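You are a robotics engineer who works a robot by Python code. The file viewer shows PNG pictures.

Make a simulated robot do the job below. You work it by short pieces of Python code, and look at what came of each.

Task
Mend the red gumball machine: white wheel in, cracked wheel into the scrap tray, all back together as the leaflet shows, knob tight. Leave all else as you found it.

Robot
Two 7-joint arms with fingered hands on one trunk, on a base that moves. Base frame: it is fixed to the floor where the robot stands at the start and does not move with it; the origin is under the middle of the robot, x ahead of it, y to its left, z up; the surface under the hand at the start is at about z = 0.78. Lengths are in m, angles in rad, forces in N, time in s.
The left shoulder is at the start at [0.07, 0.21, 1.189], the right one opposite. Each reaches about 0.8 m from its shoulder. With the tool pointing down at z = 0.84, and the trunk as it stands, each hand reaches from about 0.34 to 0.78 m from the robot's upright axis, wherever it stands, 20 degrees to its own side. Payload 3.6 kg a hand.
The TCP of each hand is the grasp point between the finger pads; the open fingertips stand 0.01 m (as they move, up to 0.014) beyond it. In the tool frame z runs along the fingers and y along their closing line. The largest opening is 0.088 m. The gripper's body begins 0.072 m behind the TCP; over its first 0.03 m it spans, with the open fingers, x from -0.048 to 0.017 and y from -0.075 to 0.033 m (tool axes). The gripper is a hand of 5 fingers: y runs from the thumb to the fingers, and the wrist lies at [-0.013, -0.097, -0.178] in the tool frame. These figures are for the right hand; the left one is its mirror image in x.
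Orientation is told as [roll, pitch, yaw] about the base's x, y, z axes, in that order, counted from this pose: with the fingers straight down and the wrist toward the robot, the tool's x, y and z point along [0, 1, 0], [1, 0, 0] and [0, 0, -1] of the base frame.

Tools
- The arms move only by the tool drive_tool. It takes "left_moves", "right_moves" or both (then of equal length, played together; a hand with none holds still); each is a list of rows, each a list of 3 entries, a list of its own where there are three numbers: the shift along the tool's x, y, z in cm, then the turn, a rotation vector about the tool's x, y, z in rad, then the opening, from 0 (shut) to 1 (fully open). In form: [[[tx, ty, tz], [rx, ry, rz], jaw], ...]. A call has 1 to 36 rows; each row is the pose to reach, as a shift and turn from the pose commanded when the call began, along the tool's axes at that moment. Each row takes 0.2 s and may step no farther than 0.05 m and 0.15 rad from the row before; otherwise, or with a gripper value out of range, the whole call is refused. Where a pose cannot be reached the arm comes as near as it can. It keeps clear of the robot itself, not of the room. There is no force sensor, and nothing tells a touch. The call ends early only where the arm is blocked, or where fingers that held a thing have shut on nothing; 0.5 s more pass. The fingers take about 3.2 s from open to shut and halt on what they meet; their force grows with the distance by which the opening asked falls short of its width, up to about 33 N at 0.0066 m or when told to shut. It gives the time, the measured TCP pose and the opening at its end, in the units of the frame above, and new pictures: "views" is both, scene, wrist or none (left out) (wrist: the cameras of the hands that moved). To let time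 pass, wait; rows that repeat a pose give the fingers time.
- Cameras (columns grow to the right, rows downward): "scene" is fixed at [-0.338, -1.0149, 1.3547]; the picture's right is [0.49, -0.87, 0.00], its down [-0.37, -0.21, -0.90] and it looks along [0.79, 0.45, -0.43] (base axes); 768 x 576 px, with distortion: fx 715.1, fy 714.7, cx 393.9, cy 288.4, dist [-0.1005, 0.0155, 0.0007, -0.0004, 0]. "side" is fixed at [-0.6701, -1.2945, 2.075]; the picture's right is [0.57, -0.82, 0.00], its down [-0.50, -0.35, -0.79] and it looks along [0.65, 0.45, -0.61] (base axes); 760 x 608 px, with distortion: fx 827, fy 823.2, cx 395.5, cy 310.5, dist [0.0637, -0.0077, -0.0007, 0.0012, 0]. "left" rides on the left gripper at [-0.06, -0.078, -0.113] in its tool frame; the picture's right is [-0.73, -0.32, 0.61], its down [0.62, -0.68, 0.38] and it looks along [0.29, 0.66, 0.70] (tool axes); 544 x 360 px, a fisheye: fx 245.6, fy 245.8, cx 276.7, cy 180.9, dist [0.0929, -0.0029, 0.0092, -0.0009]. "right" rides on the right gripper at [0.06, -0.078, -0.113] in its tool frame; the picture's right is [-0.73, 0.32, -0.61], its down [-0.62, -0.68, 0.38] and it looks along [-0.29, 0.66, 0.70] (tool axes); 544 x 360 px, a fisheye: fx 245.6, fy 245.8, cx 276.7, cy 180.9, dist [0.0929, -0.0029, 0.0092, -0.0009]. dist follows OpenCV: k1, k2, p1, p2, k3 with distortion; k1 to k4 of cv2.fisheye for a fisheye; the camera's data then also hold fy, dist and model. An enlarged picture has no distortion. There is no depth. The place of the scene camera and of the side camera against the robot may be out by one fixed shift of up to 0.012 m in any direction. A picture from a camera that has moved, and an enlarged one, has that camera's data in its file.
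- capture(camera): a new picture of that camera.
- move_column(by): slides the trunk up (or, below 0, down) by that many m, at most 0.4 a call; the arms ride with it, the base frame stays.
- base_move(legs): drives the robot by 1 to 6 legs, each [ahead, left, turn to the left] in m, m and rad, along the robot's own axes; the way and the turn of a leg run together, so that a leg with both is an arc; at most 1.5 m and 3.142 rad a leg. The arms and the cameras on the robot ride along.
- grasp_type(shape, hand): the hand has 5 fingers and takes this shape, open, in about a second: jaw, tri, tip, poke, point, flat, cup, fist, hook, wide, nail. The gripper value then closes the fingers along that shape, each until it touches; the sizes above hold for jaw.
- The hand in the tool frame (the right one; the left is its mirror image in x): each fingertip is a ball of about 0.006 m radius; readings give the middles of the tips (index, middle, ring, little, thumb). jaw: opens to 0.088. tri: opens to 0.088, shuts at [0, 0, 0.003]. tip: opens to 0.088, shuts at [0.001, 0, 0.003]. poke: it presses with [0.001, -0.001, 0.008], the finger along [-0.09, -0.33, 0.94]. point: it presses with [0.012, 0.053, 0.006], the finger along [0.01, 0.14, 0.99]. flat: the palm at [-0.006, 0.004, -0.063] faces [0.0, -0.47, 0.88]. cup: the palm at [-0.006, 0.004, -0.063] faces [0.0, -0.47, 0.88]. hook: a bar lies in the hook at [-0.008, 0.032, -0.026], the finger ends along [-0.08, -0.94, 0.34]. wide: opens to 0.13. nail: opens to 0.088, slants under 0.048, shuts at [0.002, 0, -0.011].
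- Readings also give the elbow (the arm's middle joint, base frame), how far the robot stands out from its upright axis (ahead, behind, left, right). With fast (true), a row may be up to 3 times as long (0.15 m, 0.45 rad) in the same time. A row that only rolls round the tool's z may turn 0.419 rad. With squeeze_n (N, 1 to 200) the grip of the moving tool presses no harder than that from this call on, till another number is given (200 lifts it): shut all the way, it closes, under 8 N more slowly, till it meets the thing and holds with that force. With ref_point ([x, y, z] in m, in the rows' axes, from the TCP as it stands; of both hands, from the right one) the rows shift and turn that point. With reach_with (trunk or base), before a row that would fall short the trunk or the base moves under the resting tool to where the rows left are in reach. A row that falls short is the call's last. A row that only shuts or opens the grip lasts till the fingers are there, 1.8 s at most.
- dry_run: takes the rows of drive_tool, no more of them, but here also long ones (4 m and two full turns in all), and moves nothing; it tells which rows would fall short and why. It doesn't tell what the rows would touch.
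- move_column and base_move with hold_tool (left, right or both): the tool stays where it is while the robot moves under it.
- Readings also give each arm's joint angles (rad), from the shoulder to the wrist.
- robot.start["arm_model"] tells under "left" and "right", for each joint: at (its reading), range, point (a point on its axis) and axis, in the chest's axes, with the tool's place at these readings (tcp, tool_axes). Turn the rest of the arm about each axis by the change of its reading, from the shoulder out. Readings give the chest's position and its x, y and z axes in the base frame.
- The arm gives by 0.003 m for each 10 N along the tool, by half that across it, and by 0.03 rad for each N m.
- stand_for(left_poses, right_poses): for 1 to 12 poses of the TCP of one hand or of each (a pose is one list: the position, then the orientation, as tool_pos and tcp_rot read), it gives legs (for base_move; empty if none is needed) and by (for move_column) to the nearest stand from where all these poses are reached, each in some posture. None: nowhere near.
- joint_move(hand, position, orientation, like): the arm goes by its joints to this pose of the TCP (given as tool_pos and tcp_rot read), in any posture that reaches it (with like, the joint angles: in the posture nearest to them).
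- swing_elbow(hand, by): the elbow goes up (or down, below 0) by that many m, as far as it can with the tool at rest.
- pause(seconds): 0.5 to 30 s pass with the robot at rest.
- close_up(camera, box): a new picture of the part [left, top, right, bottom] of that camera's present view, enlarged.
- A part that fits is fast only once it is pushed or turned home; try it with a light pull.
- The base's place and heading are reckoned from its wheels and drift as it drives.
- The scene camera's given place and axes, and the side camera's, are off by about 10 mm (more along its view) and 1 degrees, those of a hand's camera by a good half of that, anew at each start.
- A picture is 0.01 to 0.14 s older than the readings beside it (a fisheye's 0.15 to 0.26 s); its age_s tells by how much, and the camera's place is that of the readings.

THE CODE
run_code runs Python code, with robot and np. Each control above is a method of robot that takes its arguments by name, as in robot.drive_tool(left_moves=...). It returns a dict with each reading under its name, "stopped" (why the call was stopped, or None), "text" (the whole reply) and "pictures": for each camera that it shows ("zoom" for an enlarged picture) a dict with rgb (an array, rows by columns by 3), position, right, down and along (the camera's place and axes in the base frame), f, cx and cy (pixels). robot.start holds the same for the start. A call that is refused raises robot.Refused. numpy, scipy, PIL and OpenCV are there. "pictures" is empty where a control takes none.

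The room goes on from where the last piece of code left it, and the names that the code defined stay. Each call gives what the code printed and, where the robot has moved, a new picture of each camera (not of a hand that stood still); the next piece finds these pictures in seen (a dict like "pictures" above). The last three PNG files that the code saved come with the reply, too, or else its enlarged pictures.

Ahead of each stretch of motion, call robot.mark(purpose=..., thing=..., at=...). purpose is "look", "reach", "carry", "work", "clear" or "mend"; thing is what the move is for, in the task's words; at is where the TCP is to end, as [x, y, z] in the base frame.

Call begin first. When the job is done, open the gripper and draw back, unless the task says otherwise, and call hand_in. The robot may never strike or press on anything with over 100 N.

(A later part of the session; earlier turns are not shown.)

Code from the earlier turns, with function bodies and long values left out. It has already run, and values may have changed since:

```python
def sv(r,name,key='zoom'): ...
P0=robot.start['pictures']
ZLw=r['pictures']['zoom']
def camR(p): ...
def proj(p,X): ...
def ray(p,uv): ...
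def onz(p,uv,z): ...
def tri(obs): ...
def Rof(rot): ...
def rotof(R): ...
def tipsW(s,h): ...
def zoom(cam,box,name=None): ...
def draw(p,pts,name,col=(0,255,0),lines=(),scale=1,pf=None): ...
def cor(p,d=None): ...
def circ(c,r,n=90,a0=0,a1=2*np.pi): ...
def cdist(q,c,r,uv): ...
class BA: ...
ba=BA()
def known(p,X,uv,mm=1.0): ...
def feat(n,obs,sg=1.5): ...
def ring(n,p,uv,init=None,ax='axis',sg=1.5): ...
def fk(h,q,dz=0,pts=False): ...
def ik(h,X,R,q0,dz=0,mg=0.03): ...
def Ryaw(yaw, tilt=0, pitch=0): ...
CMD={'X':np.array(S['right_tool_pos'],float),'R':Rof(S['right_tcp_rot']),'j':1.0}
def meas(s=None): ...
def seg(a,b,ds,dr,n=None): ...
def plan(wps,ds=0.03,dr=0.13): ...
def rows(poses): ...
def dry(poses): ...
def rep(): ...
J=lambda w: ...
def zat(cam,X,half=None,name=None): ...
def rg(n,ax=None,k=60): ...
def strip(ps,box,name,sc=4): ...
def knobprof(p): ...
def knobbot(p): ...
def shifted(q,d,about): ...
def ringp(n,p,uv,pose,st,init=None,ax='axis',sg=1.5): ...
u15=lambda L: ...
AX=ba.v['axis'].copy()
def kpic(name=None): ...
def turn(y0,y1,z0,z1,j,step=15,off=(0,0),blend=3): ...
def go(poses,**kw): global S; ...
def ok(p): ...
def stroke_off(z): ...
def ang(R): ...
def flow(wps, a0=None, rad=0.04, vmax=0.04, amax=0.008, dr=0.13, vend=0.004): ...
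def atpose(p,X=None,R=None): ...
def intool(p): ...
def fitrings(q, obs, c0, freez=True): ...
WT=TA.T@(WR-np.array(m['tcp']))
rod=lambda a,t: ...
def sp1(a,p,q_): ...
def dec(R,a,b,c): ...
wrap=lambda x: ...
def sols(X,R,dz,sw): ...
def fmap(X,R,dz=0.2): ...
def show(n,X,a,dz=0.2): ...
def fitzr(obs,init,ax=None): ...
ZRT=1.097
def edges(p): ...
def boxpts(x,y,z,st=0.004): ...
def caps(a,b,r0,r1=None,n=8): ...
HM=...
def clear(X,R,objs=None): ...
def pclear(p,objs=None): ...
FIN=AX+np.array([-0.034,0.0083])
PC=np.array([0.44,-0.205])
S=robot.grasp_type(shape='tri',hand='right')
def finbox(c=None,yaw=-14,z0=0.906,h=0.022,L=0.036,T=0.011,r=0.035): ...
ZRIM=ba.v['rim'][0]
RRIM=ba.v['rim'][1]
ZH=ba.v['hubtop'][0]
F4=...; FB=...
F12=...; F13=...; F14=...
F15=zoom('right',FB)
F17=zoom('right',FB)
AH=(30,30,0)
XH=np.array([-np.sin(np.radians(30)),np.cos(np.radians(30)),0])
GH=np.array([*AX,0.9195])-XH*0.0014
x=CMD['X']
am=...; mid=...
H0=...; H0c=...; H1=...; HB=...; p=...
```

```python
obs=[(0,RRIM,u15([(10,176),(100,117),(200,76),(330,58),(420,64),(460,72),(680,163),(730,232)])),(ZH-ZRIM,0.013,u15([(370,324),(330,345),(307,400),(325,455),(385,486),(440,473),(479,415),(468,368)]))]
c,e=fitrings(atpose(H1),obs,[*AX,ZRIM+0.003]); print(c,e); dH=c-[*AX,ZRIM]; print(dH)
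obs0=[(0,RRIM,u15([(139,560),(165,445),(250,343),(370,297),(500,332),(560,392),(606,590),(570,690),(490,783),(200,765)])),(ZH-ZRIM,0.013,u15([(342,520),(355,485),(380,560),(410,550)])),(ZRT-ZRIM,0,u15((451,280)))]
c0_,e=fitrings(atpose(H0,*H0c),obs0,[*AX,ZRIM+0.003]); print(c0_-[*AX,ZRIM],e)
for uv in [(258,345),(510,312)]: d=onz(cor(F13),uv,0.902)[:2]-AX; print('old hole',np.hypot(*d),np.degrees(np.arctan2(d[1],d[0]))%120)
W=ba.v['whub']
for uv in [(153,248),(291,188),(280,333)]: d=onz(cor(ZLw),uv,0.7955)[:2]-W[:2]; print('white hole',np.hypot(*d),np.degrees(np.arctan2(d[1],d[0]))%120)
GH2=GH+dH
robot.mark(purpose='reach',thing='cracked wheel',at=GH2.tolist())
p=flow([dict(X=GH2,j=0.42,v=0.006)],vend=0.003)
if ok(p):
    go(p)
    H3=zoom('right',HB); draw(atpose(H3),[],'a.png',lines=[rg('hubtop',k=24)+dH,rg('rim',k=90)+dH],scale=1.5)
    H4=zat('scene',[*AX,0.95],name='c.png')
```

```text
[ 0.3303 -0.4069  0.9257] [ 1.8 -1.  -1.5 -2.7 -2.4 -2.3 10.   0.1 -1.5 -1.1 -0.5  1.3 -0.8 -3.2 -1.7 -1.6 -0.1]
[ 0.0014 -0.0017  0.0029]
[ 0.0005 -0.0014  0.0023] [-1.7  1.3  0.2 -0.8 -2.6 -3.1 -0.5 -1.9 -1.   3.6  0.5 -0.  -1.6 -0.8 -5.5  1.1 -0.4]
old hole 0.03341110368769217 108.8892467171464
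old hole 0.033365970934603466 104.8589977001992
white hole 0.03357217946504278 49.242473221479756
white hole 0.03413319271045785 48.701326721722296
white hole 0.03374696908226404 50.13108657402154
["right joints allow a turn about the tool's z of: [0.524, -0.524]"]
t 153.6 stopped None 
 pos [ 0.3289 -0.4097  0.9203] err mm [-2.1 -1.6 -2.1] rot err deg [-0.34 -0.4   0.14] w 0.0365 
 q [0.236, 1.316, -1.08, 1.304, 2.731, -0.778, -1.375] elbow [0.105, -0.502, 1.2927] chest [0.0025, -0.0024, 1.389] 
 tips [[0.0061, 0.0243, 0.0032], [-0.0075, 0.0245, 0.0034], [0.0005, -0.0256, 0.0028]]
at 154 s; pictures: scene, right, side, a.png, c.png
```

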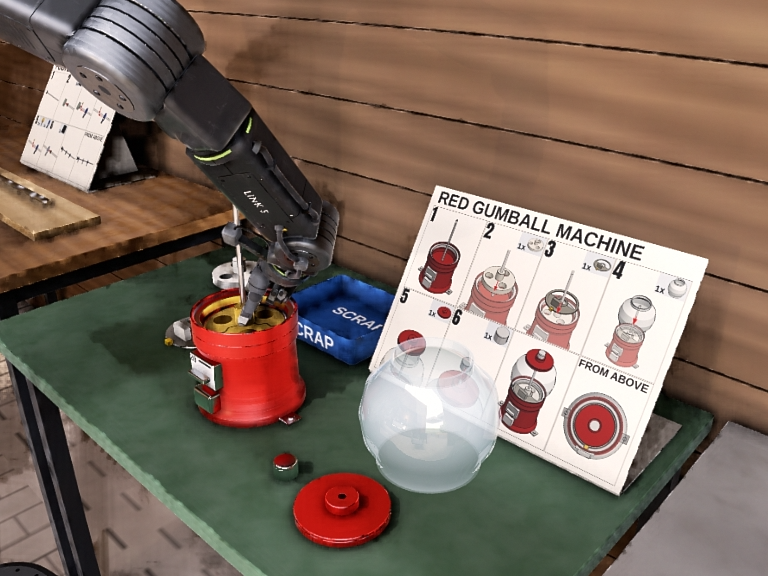

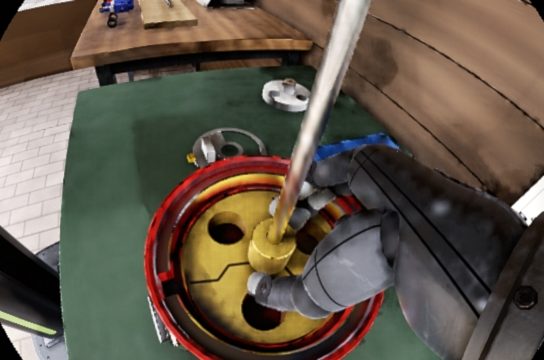

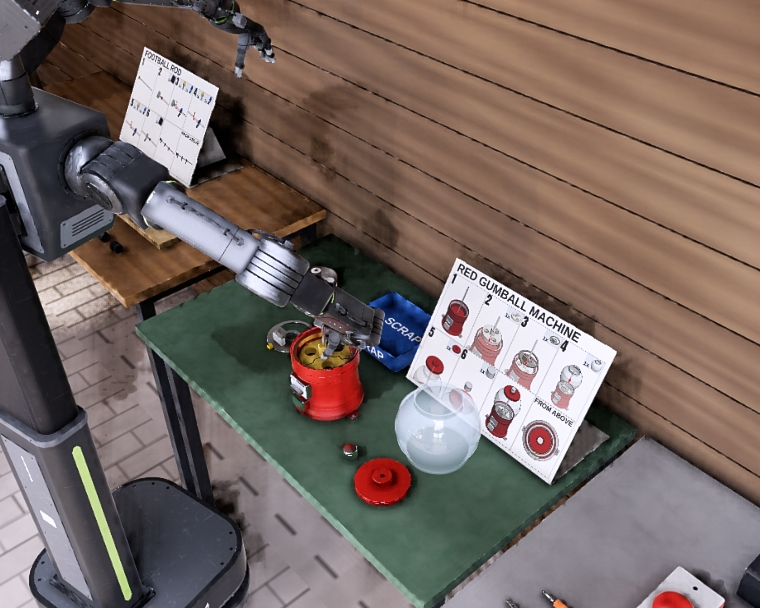

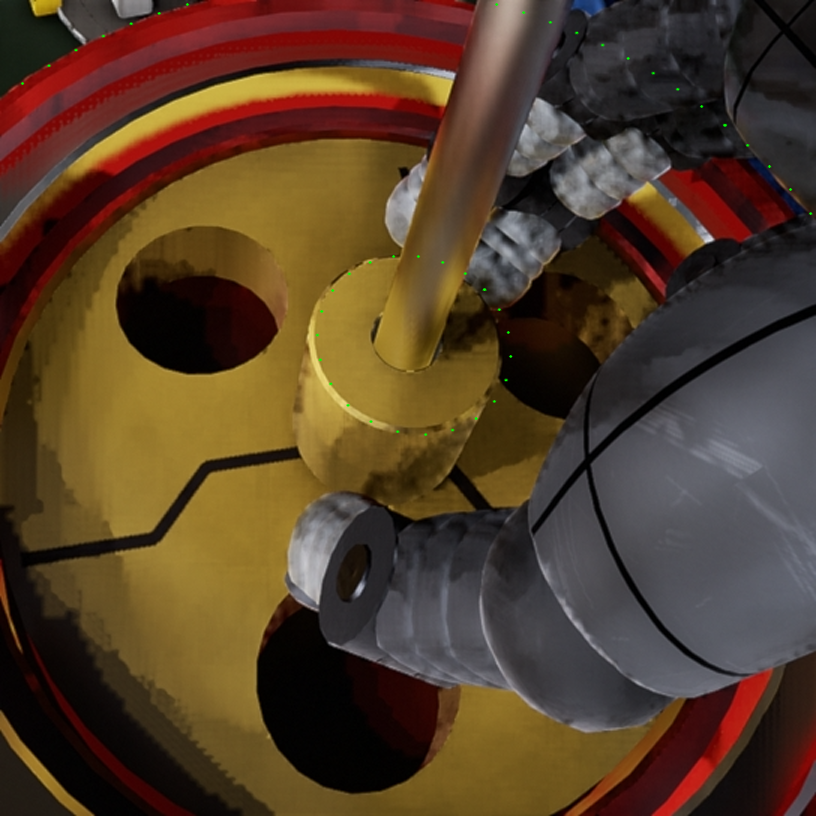

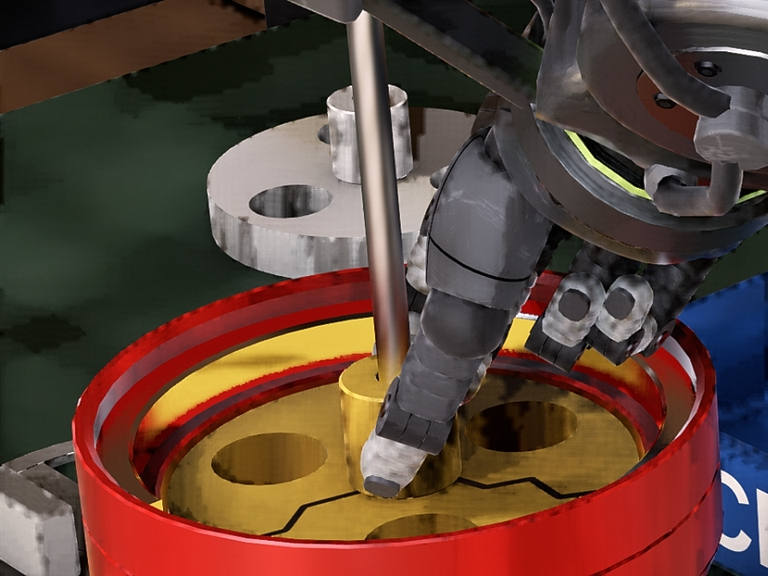

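```python
GH3=GH2+XH*0.001
go(plan([dict(X=GH3,j=0.36,n=1),dict(j=0,n=1)]),squeeze_n=14)
H5=zoom('right',HB); HUB_CMD=(CMD['X'].copy(),CMD['R'].copy()); SH5=S
robot.mark(purpose='carry',thing='cracked wheel',at=[0.586,-0.385,0.82])
p=flow([dict(X=GH3+[0,0,0.045],v=0.006)])
if ok(p):
    go(p)
    H6=zoom('right',HB); strip([H5,H6],[0,0,544,544],'a.png',1.4)
    H7=zat('scene',[*AX,0.95],name='c.png')
```

```text
["right joints allow a turn about the tool's z of: [0.524, -0.698]"]
t 155.4 stopped None 
 pos [ 0.3309 -0.4087  0.9213] err mm [ 0.4 -1.5 -1.1] rot err deg [-0.34 -0.4   0.14] w 0.0201 
 q [0.234, 1.319, -1.08, 1.311, 2.731, -0.773, -1.375] elbow [0.105, -0.502, 1.2927] chest [0.0025, -0.0024, 1.389] 
 tips [[0.0073, 0.0148, 0.0032], [-0.0074, 0.0142, 0.003], [0.0001, -0.0164, 0.0021]]
["right joints allow a turn about the tool's z of: [0.349, -0.698]"]
t 157.5 stopped None 
 pos [ 0.3309 -0.4078  0.9635] err mm [ 0.4 -0.6 -3.9] rot err deg [-0.6  -0.41  0.02] w 0.0194 
 q [0.124, 1.45, -0.942, 1.485, 2.716, -0.737, -1.293] elbow [0.0951, -0.5112, 1.3306] chest [0.0034, -0.0051, 1.3885] 
 tips [[0.0081, 0.0139, 0.0027], [-0.007, 0.014, 0.0025], [-0.0007, -0.0164, 0.0018]]
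at 158 s; pictures: scene, right, side, a.png, c.png
```

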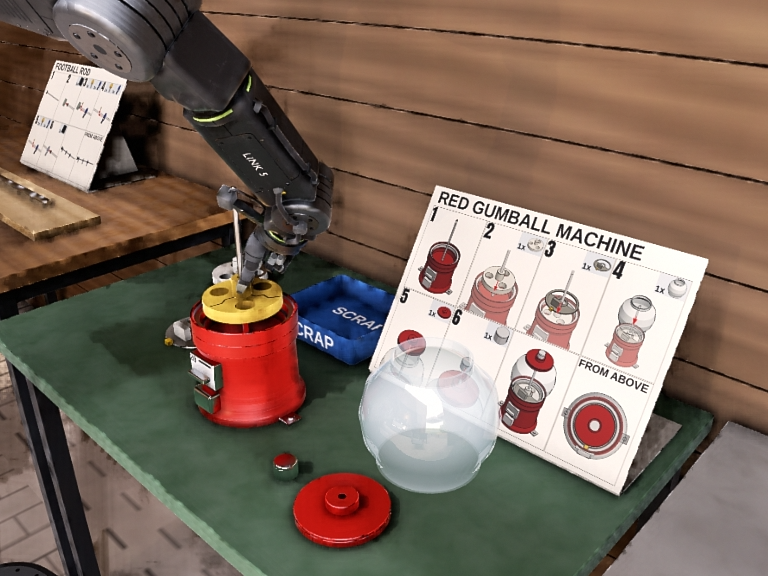

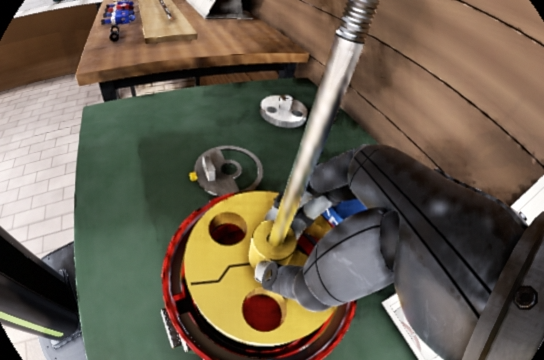

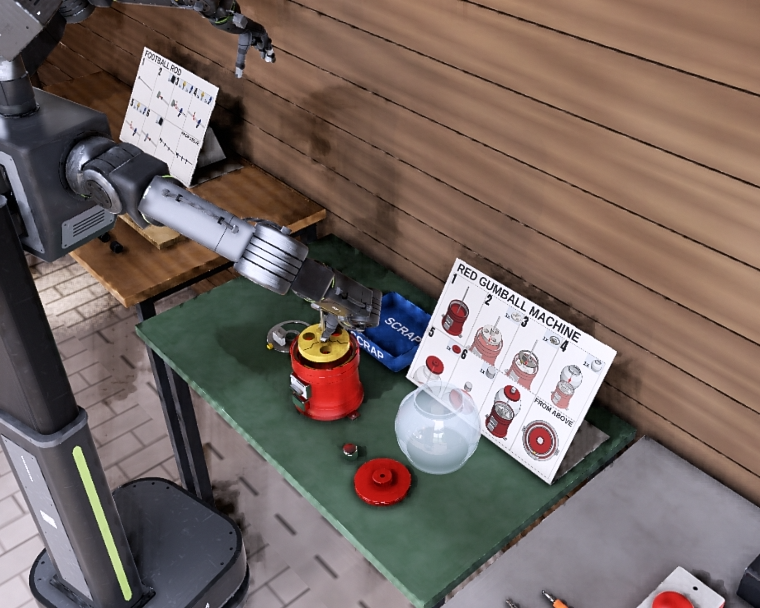

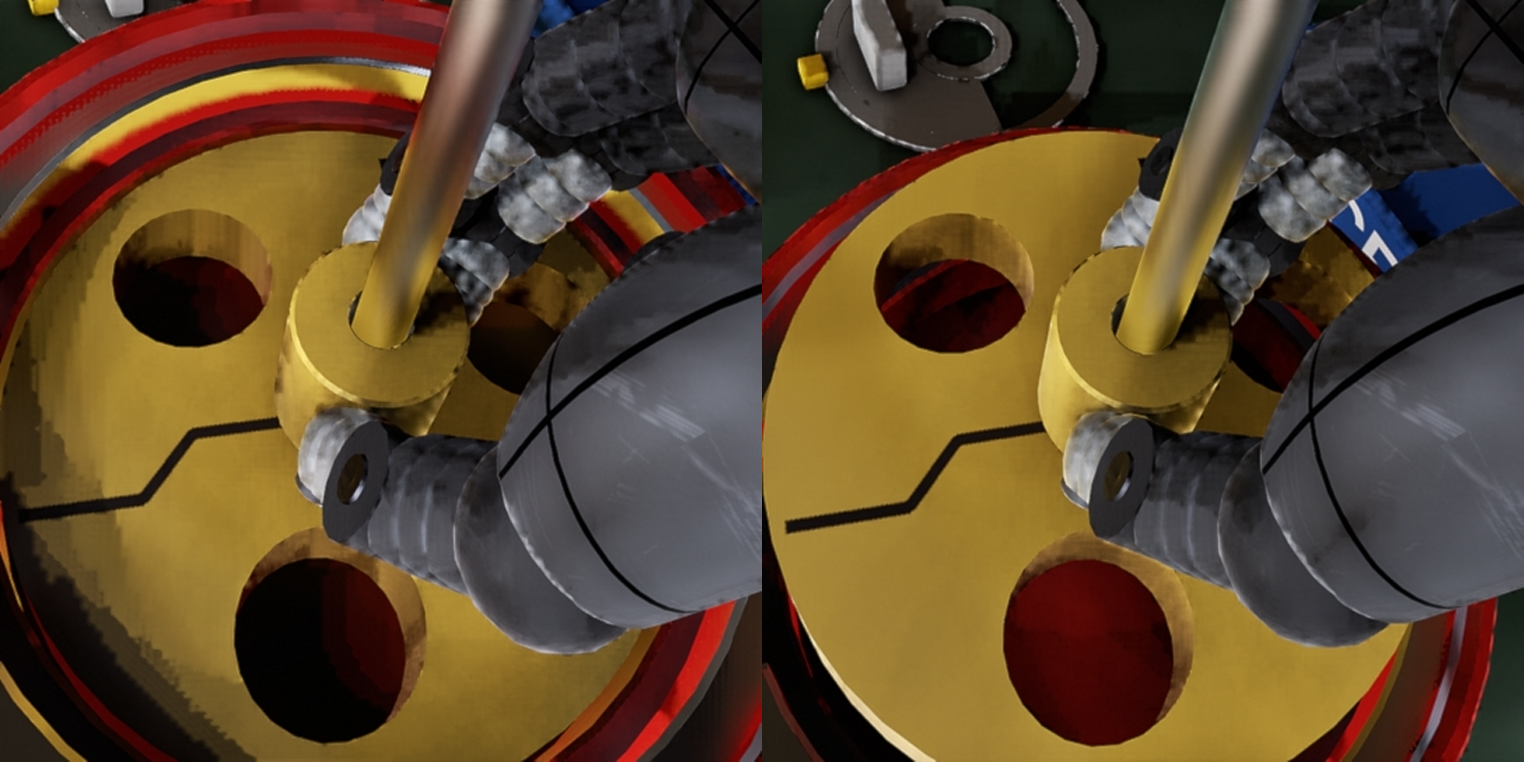

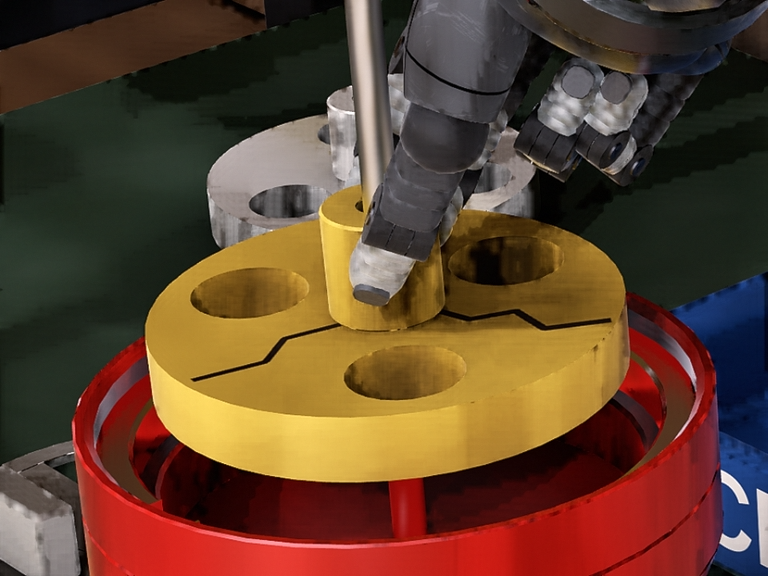

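```python
GH4=GH3-XH*0.0012
p=flow([dict(X=GH4+[0,0,0.06],r=0.005),dict(X=GH4+[0,0,0.165])],vmax=0.012,amax=0.004)
if ok(p):
    go(p)
    H8=zoom('right',HB); strip([H6,H8],[0,0,544,544],'a.png',1.4)
    H9=zat('scene',[*AX,1.09],name='b.png'); H10=zat('side',[*AX,1.09],name='c.png')
```

```text
["right joints allow a turn about the tool's z of: [1.396, -0.698]"]
t 160.5 stopped None 
 pos [ 0.329  -0.4081  1.0845] err mm [-2.1  0.2 -2.9] rot err deg [-0.39 -0.42  0.14] w 0.0181 
 q [0.271, 1.78, -1.007, 1.77, 2.824, -0.759, -1.189] elbow [0.0756, -0.5129, 1.4327] chest [0.0043, -0.003, 1.388] 
 tips [[0.0083, 0.0153, 0.0033], [-0.0077, 0.0146, 0.0032], [0.0003, -0.0157, 0.0021]]
at 161 s; pictures: scene, right, side, a.png, b.png, c.png
```

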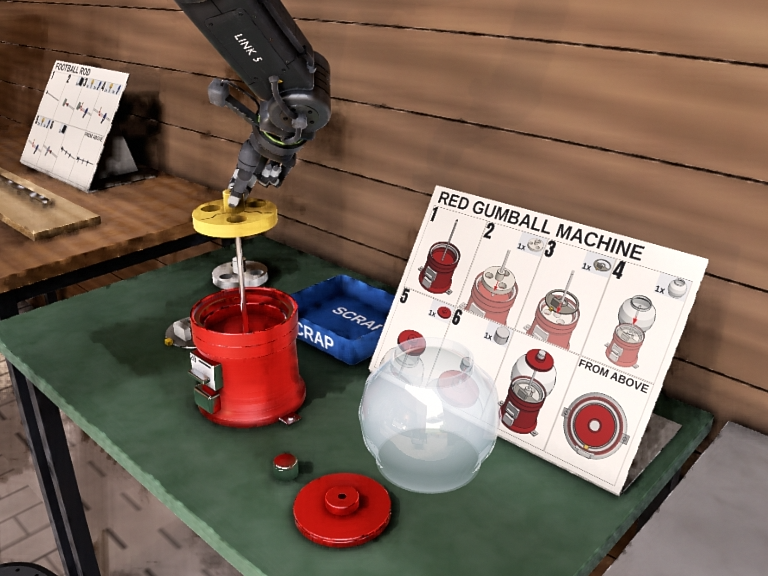

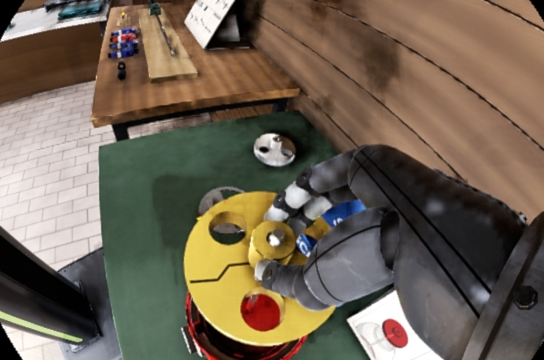

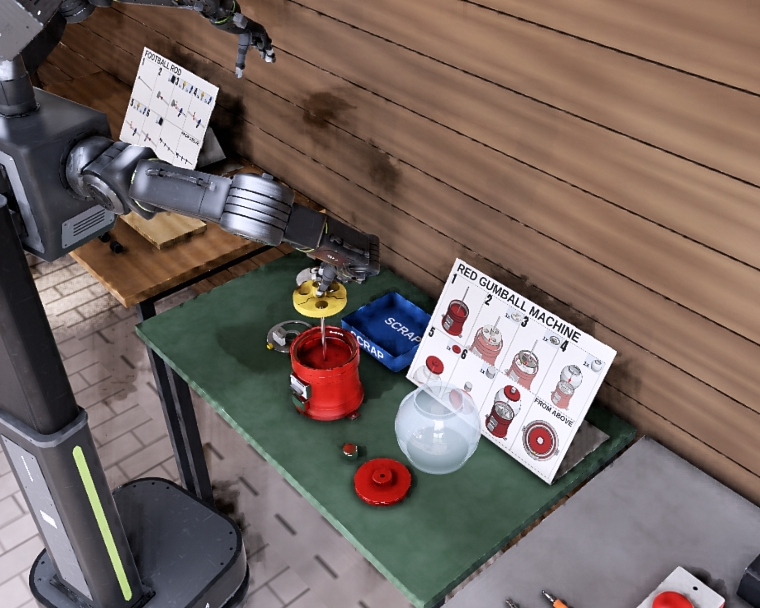

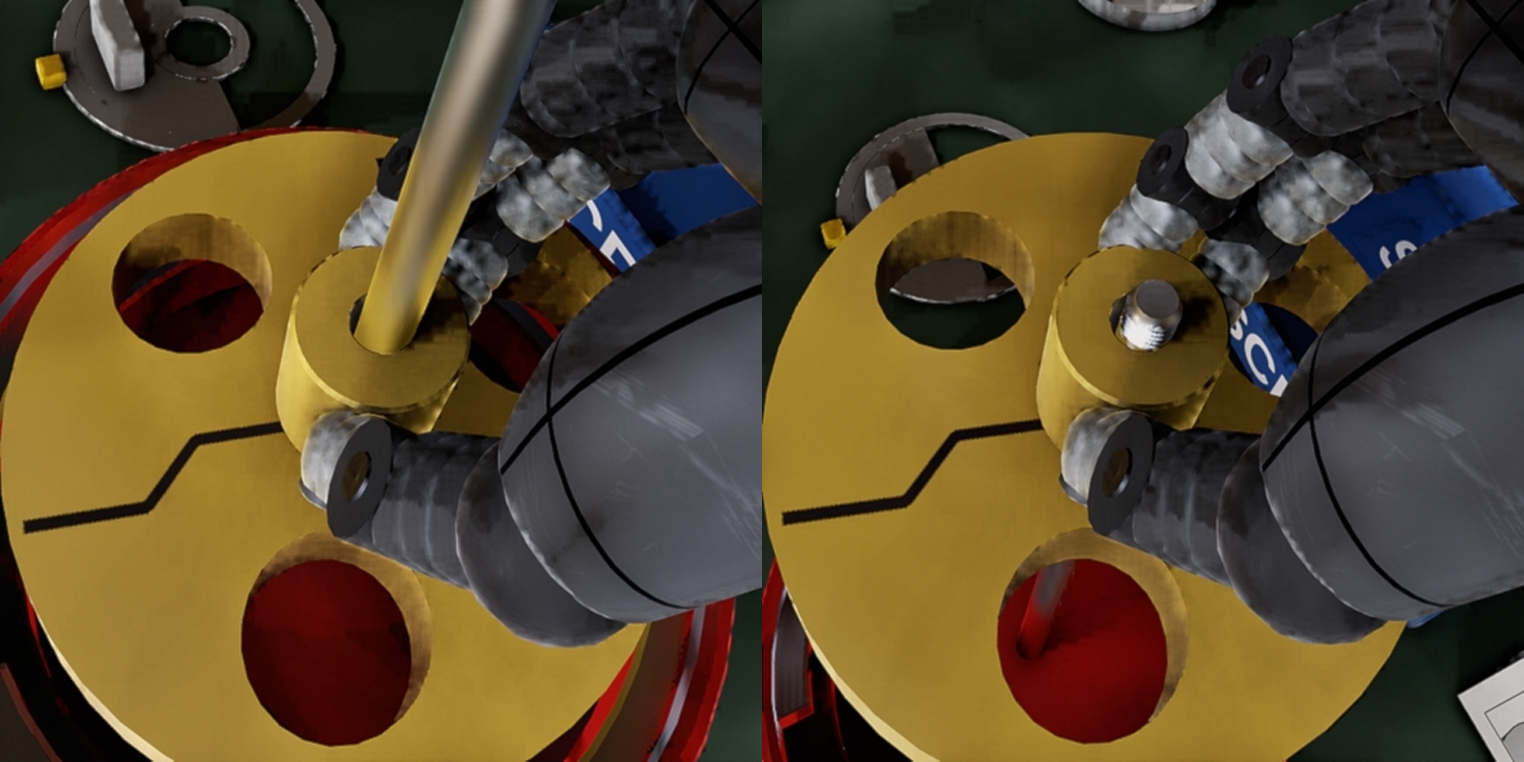

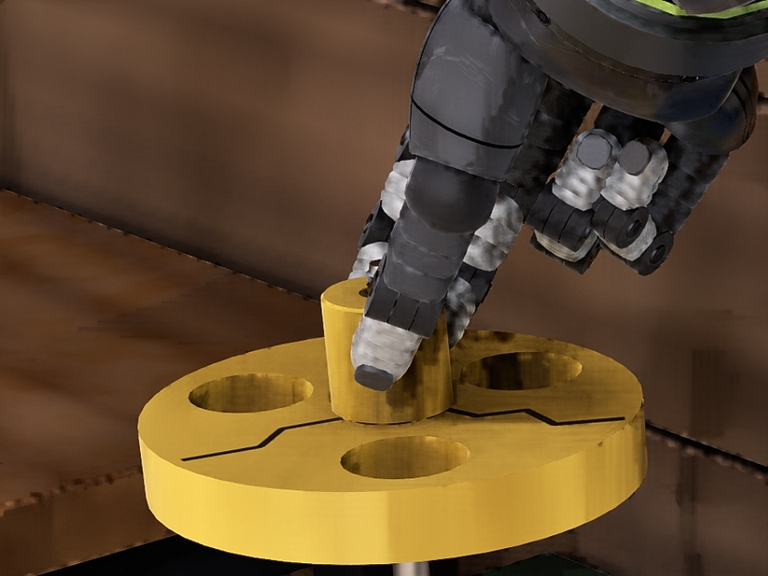

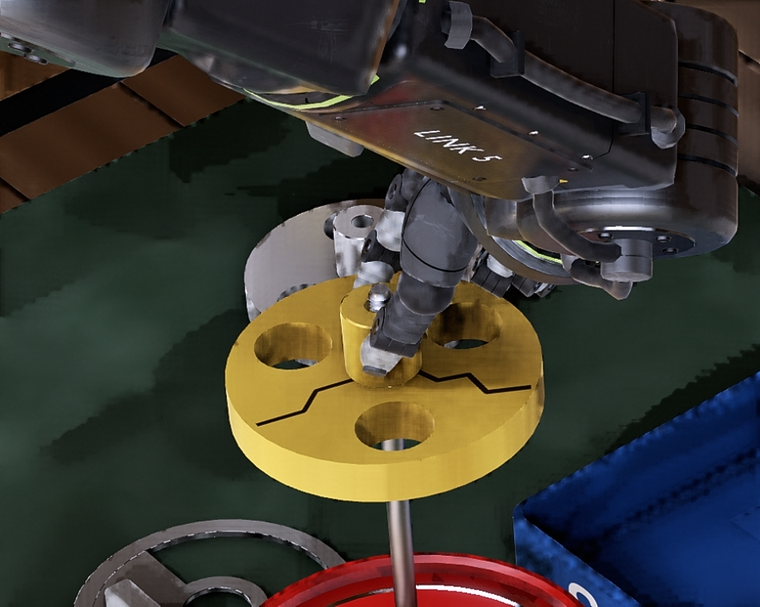

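```python
GH5=GH4-XH*0.0005
p=flow([dict(X=GH5+[0,0,0.204])],vmax=0.008,amax=0.004)
if ok(p):
    go(p)
    TB=[170,240,330,360]
    T_h=zoom('right',HB); T_l=zoom('right',TB,'a.png'); T_f=dict(robot.capture(camera='right')['pictures']['right']); T_f['cam']='right'
    T_sc=zat('scene',[*AX,1.09],name='b.png'); T_sd=zat('side',[*AX,1.09],name='c.png'); T_CMD=(CMD['X'].copy(),CMD['R'].copy()); T_S=S
sc=cor(P0['scene']); sd=cor(P0['side'])
TRAYZ=0.822
print('tray corners',[onz(sd,uv,TRAYZ) for uv in [(341,320),(393,291)]],onz(sd,(396,359),TRAYZ),[onz(sc,uv,TRAYZ) for uv in [(342,275),(350,338)]])
print(onz(cor(F14),(463,180),TRAYZ),onz(cor(F14),(703,54),TRAYZ),onz(cor(F14),(718,374),TRAYZ),onz(cor(F14),(718,434),0.78))
```

```text
["right joints allow a turn about the tool's z of: [1.222, -0.698]"]
t 162.3 stopped None 
 pos [ 0.3297 -0.4071  1.1248] err mm [-1.6  1.6 -1.6] rot err deg [-0.49 -0.48  0.14] w 0.0195 
 q [0.525, 1.841, -1.136, 1.826, 2.726, -0.826, -1.045] elbow [0.0522, -0.5131, 1.4415] chest [0.0033, -0.0025, 1.3875] 
 tips [[0.0083, 0.0153, 0.0033], [-0.0067, 0.0137, 0.0023], [0.0019, -0.0163, 0.0014]]
tray corners [array([ 0.5166, -0.2976,  0.822 ]), array([ 0.6818, -0.3352,  0.822 ])] [ 0.4743 -0.4881  0.822 ] [array([ 0.6813, -0.3354,  0.822 ]), array([ 0.4845, -0.4772,  0.822 ])]
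[ 0.5238 -0.2943  0.822 ] [ 0.6798 -0.3353  0.822 ] [ 0.4743 -0.4873  0.822 ] [ 0.4765 -0.4851  0.78  ]
at 162 s; pictures: scene, right, side, a.png, b.png, c.png
```

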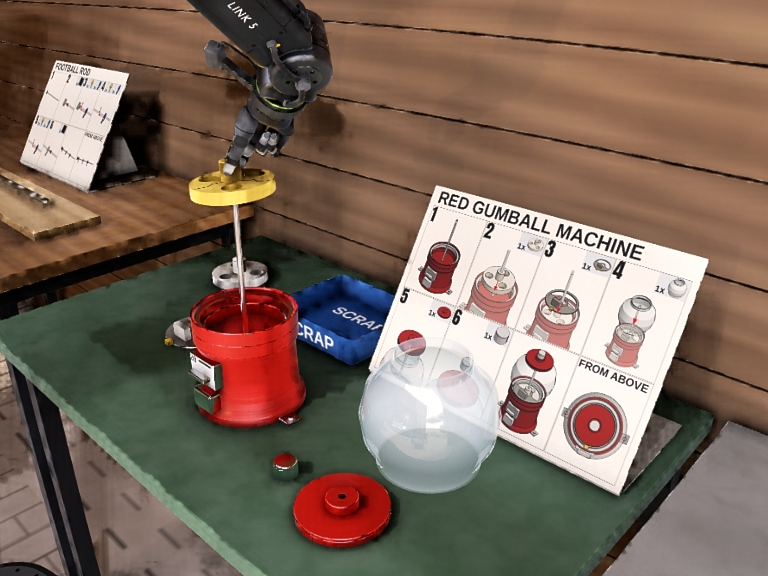

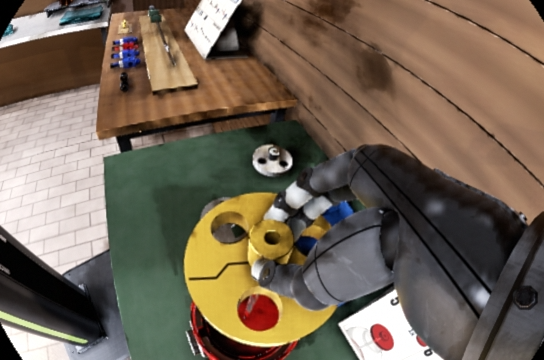

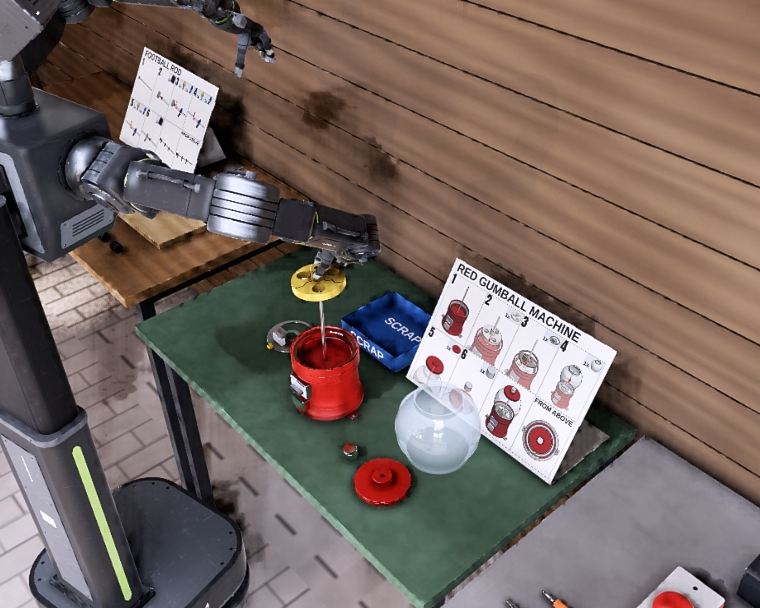

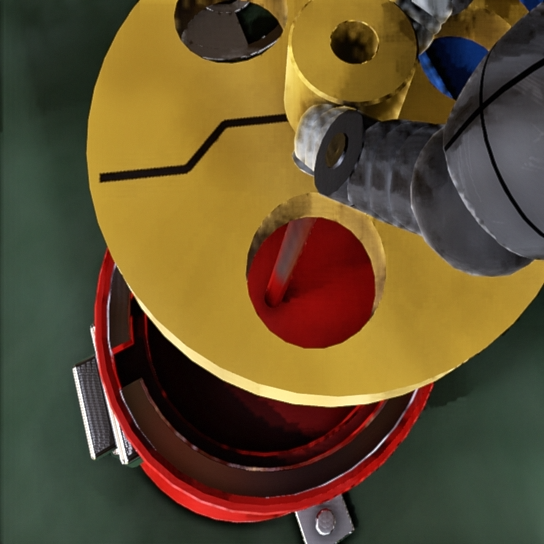

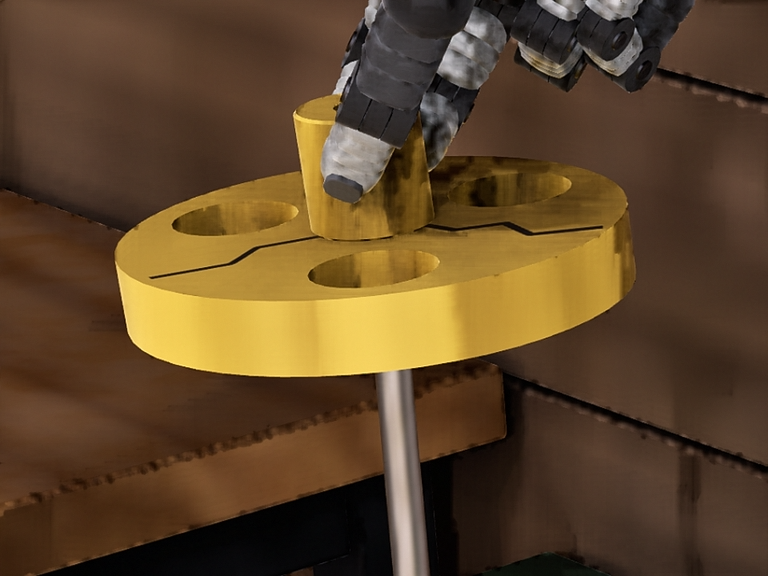

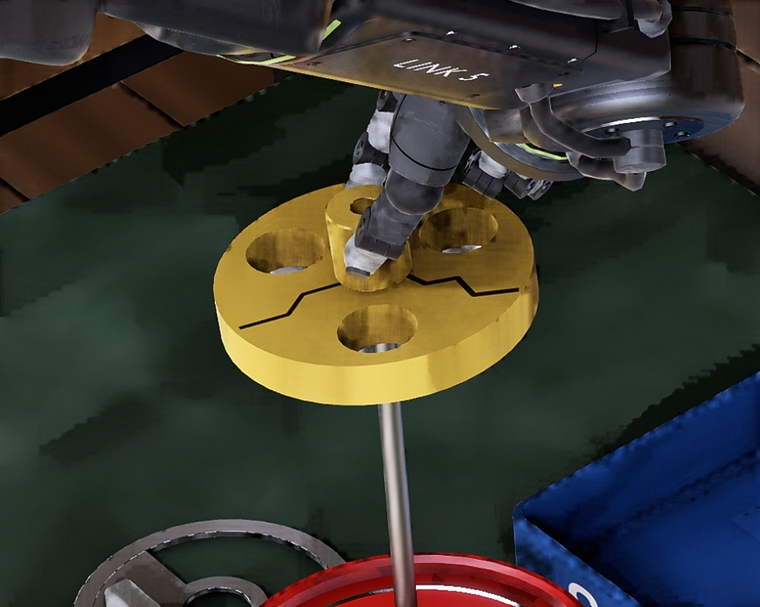

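```python
PTR=np.array([0.583,-0.390])
def armclear(X,R,dz):
    W=np.array(X)+R@WT; o={}
    for sw in range(-20,181,20):
        so=sols(X,R,dz,sw)
        if not so: continue
        E=so[0][1]; t=np.linspace(0,1,20)[:,None]; Pp=W*(1-t)+E*t
        d=np.hypot(np.hypot(Pp[:,0]-AX[0],Pp[:,1]-AX[1]),np.maximum(Pp[:,2]-ZRT,0)).min()-0.055
        o[sw]=int(d*1000)
    return o
for y in (-70,-90,-105):
    for z,dz in ((1.15,0.2),(1.0,0.2),(0.89,0.2),(0.817,0.13),(0.817,0.16)):
        print(y,z,dz,fmap([*PTR,z],Ryaw(y,30),dz),armclear([*PTR,z],Ryaw(y,30),dz))
WW=ba.v['whub'][:2].copy()
for dz in (0.1,0.13,0.16): print(fmap([*WW,0.814],Ryaw(-28,30),dz),armclear([*WW,0.814],Ryaw(-28,30),dz))
x=CMD['X']
for y in (-70,-90,-105):
    p=flow([dict(X=x-XH*0.0015+[0,0,0.04],v=0.01,r=0.015),dict(X=[*PTR,1.15],a=(y+25,30,0),r=0.07),dict(X=[*PTR,1.0],a=(y,30,0)),dict(X=[*PTR,0.91])],vmax=0.03)
    print(y,len(p),pclear(p),ok(p[:36]))
```

```text
-70 1.15 0.2 #.................#################+..... {-20: 135, 80: 149, 100: 178, 120: 192, 140: 193}
-70 1.0 0.2 ####------------------##########......... {-20: 78, 0: 58, 20: 35, 40: 19, 60: 21, 80: 38, 100: 61, 120: 80}
-70 0.89 0.2 #########--------------------#++++....... {-20: 67, 0: 52, 20: 34, 40: 16, 60: -1, 80: -10, 100: 0, 120: 19, 140: 40}
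-70 0.817 0.13 #########--------------------#++++....... {-20: 67, 0: 52, 20: 34, 40: 16, 60: -1, 80: -15, 100: -26, 120: -19, 140: 6}
-70 0.817 0.16 ############------------------+++++...... {-20: 65, 0: 52, 20: 37, 40: 21, 60: 7, 80: -5, 100: -12, 120: -6, 140: 13}
-90 1.15 0.2 ..........................#######+....... {120: 214, 140: 221}
-90 1.0 0.2 ###########----------########+++......... {-20: 114, 0: 89, 20: 61, 40: 38, 60: 36, 80: 55, 100: 83, 120: 109}
-90 0.89 0.2 #############----------######+++++....... {-20: 102, 0: 85, 20: 64, 40: 42, 60: 24, 80: 20, 100: 32, 120: 53, 140: 76}
-90 0.817 0.13 #############----------######+++++....... {-20: 102, 0: 85, 20: 64, 40: 43, 60: 23, 80: 6, 100: 0, 120: 15, 140: 43}
-90 0.817 0.16 ##############----------#####+++++....... {-20: 99, 0: 85, 20: 68, 40: 51, 60: 35, 80: 23, 100: 20, 120: 31, 140: 51}
-105 1.15 0.2 .............................#+++........ {140: 245}
-105 1.0 0.2 #####.....................#++++++........ {-20: 136, 0: 107, 120: 130, 140: 153}
-105 0.89 0.2 #############--------######+++++++....... {-20: 121, 0: 103, 20: 82, 40: 62, 60: 50, 80: 49, 100: 61, 120: 80, 140: 101}
-105 0.817 0.13 #############--------######+++++++....... {-20: 121, 0: 103, 20: 82, 40: 62, 60: 43, 80: 29, 100: 28, 120: 44, 140: 68}
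-105 0.817 0.16 #############--------#########++++....... {-20: 115, 0: 103, 20: 89, 40: 76, 60: 65, 80: 58, 100: 59, 120: 67, 140: 81}
--------------------------------......... {-20: 195, 0: 167, 20: 136, 40: 103, 60: 73, 80: 55, 100: 60, 120: 89}
--------------------------------......... {-20: 190, 0: 167, 20: 142, 40: 116, 60: 92, 80: 81, 100: 87, 120: 108}
--------------------------------......... {-20: 182, 0: 167, 20: 152, 40: 137, 60: 127, 80: 123, 100: 126, 120: 136}
-70 25 {'rod': (0.0353, 'tips', 0), 'base': (0.0844, 'wrist', 24), 'globe': (0.2044, 'palm', 24)} True
-90 28 {'rod': (0.0353, 'tips', 0), 'base': (0.098, 'palm', 27), 'globe': (0.2184, 'palm', 27)} True
-105 30 {'rod': (0.0354, 'tips', 0), 'base': (0.0917, 'palm', 29), 'globe': (0.2371, 'palm', 29)} True
at 162 s; pictures: scene, side
```

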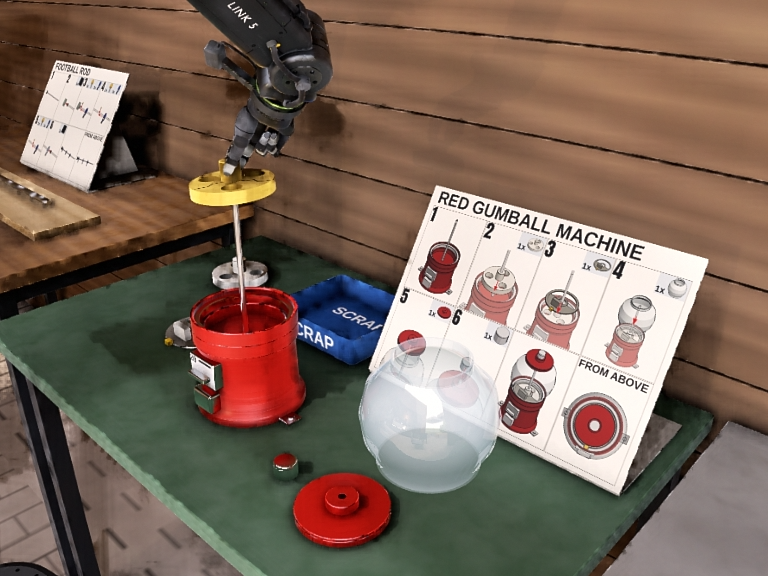

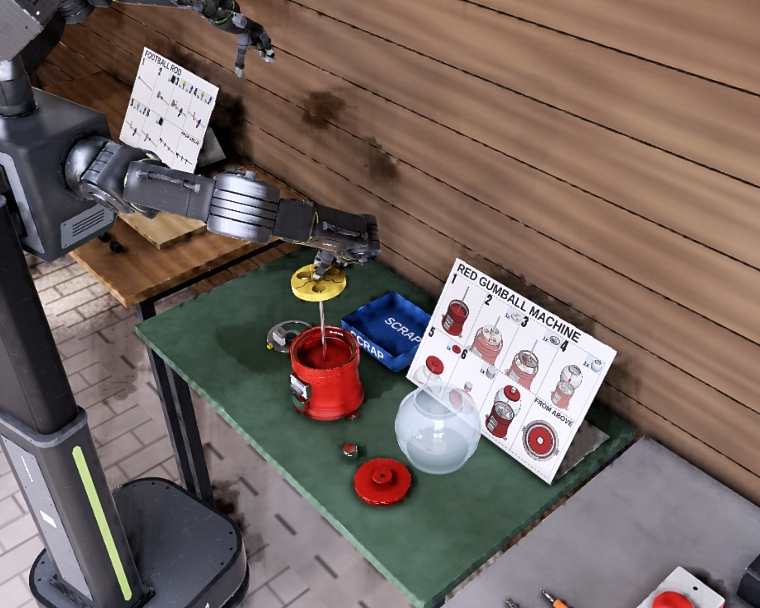

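```python
robot.mark(purpose='carry',thing='cracked wheel',at=[*PTR,0.818])
p=flow([dict(X=x-XH*0.0015+[0,0,0.04],v=0.01,r=0.015),dict(X=[*PTR,1.15],a=(-70,30,0),r=0.07),dict(X=[*PTR,1.02],a=(-105,30,0)),dict(X=[*PTR,0.905])],vmax=0.026,amax=0.006,dr=0.115)
print(len(p))
if len(p)<=36 and ok(p):
    go(p)
    H11=zoom('right',HB); strip([T_h,H11],[0,0,544,544],'a.png',1.4)
    H12=zat('side',[*PTR,0.84],90,name='b.png')
```

```text
33
["right joints allow a turn about the tool's z of: [1.222, -2.618]"]
t 170.1 stopped None 
 pos [ 0.5836 -0.3894  0.9043] err mm [ 0.6  0.6 -0.7] rot err deg [-0.12  0.01  0.09] w 0.0187 
 q [1.073, 0.564, -1.908, 0.988, 0.646, -1.21, 3.011] elbow [0.3052, -0.3479, 1.2478] chest [0.0068, -0.0026, 1.3876] 
 tips [[0.0076, 0.0149, 0.0033], [-0.0086, 0.014, 0.0034], [-0.0007, -0.0163, 0.0019]]
at 170 s; pictures: scene, right, side, a.png, b.png
```

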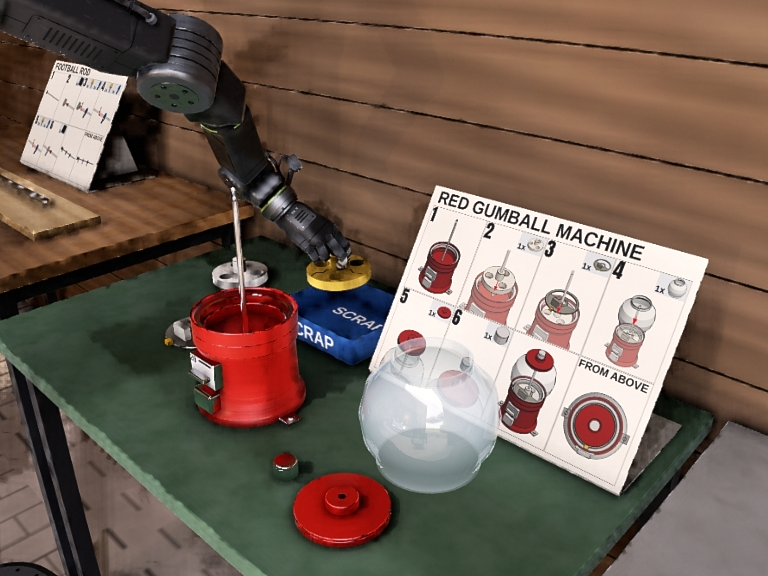

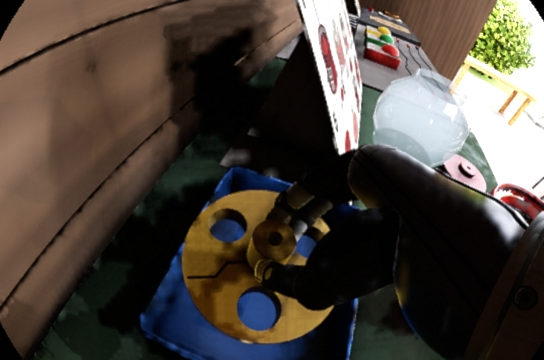

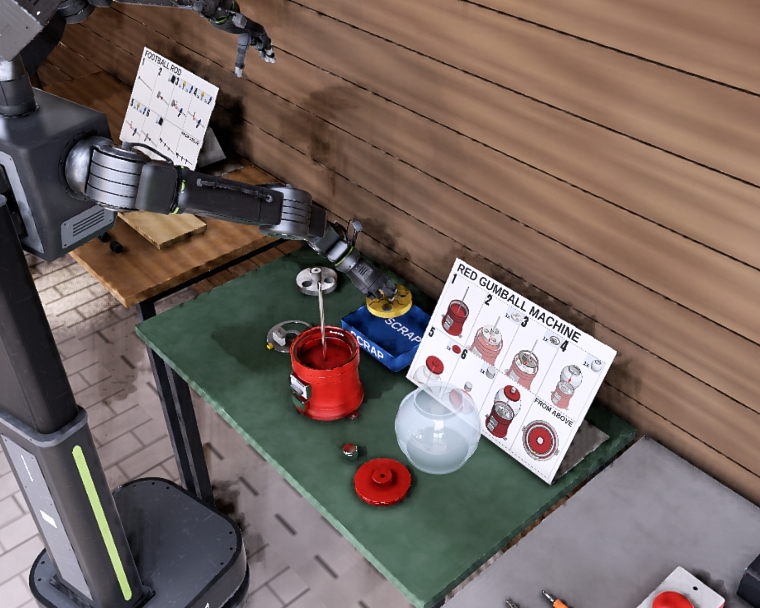

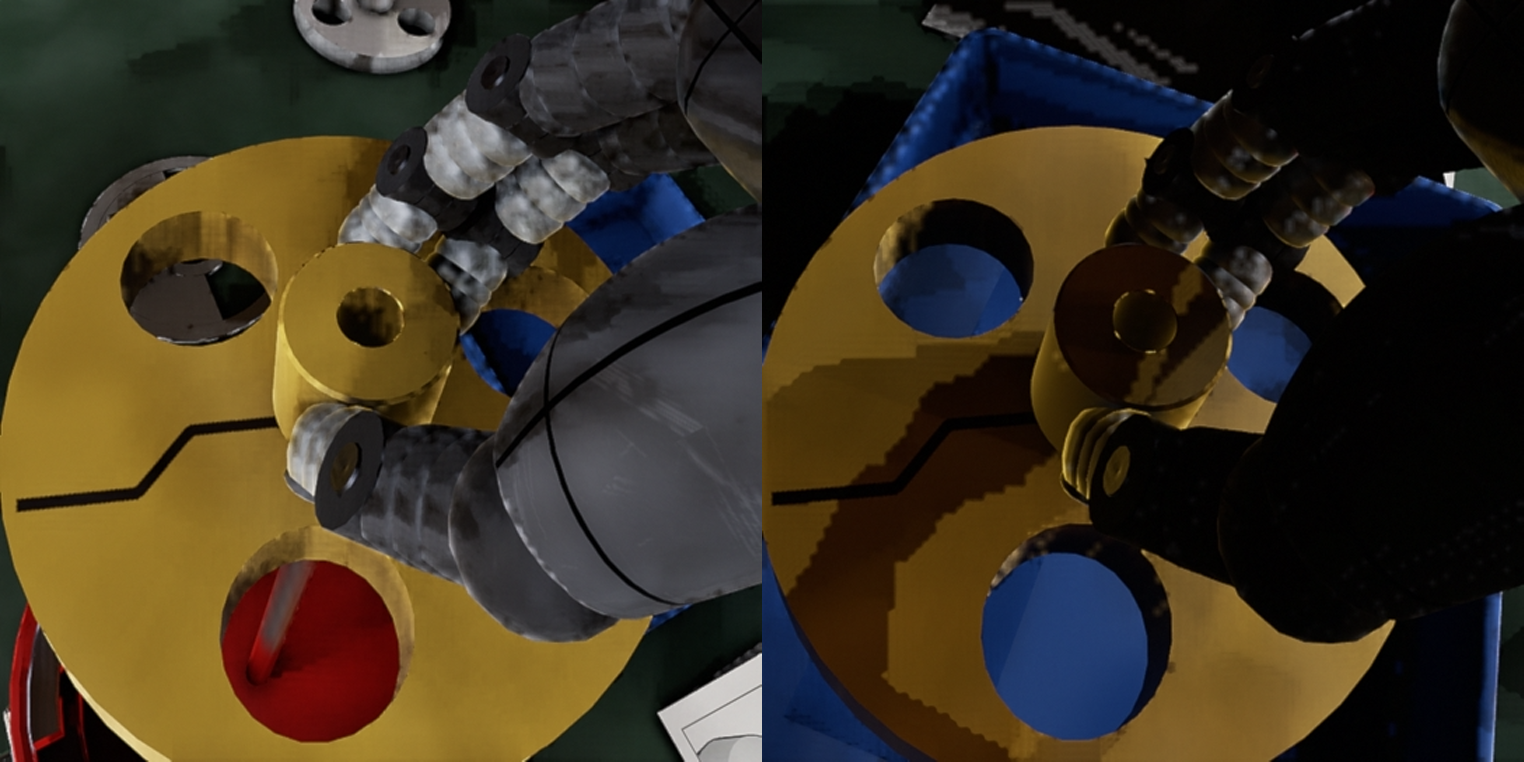

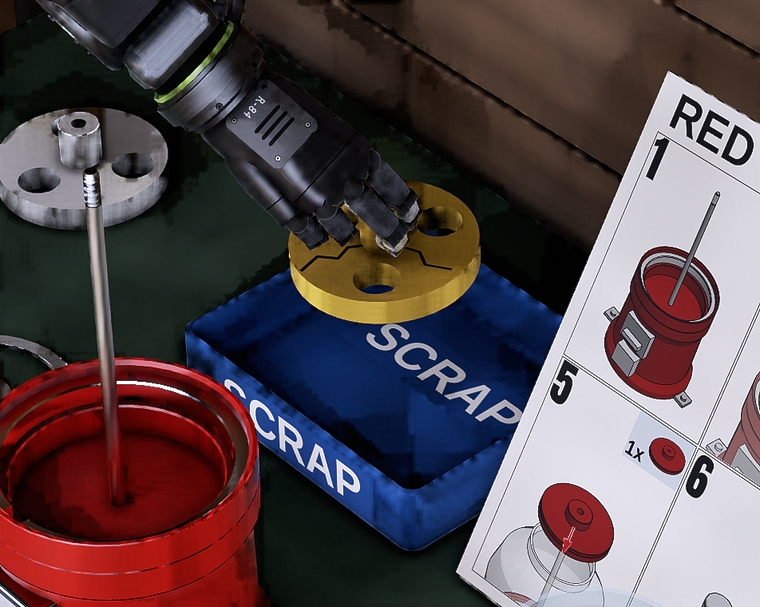

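```python
robot.mark(purpose='carry',thing='cracked wheel',at=[*PTR,0.818])
S=robot.move_column(by=-0.045); CMD['X']=CMD['X']+[0,0,-0.045]; rep()
for y in (-105,-102,-98):
    p=flow([dict(X=[*PTR,0.826],a=(y,30,0))],vmax=0.01,amax=0.004)
    if ok(p): break
else: raise SystemExit
go(p)
H13=zoom('right',HB); H14=zat('side',[*PTR,0.80],name='b.png'); H15=zat('scene',[*PTR,0.81],name='c.png')
print('floor',tri([(cor(F14),(689,196)),(cor(P0['left']),(490,162))]))
```

```text
t 171.4 stopped None 
 pos [ 0.5823 -0.39    0.8587] err mm [-0.7  0.  -1.3] rot err deg [-0.12  0.01  0.09] w 0.0186 
 q [1.056, 0.564, -1.88, 0.977, 0.627, -1.21, 3.0] elbow [0.3028, -0.3509, 1.1983] chest [0.004, -0.0012, 1.3439] 
 tips [[0.0076, 0.0149, 0.0033], [-0.0086, 0.014, 0.0034], [-0.0001, -0.016, 0.0012]]
["right joints allow a turn about the tool's z of: [0.524, -2.269]"]
t 172.8 stopped None 
 pos [ 0.5825 -0.3903  0.8233] err mm [-0.5 -0.3 -2.7] rot err deg [-0.12  0.01  0.09] w 0.0186 
 q [0.972, 0.457, -1.859, 0.757, 0.623, -1.105, 2.972] elbow [0.3016, -0.3227, 1.1745] chest [0.0044, -0.001, 1.3439] 
 tips [[0.0076, 0.0149, 0.0033], [-0.0086, 0.014, 0.0034], [-0.0001, -0.016, 0.0012]]
floor (array([ 0.6186, -0.3655,  0.7776]), [np.float64(0.002612124395395646), np.float64(0.0026121243953957166)])
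at 173 s; pictures: scene, right, left, side, b.png, c.png
```

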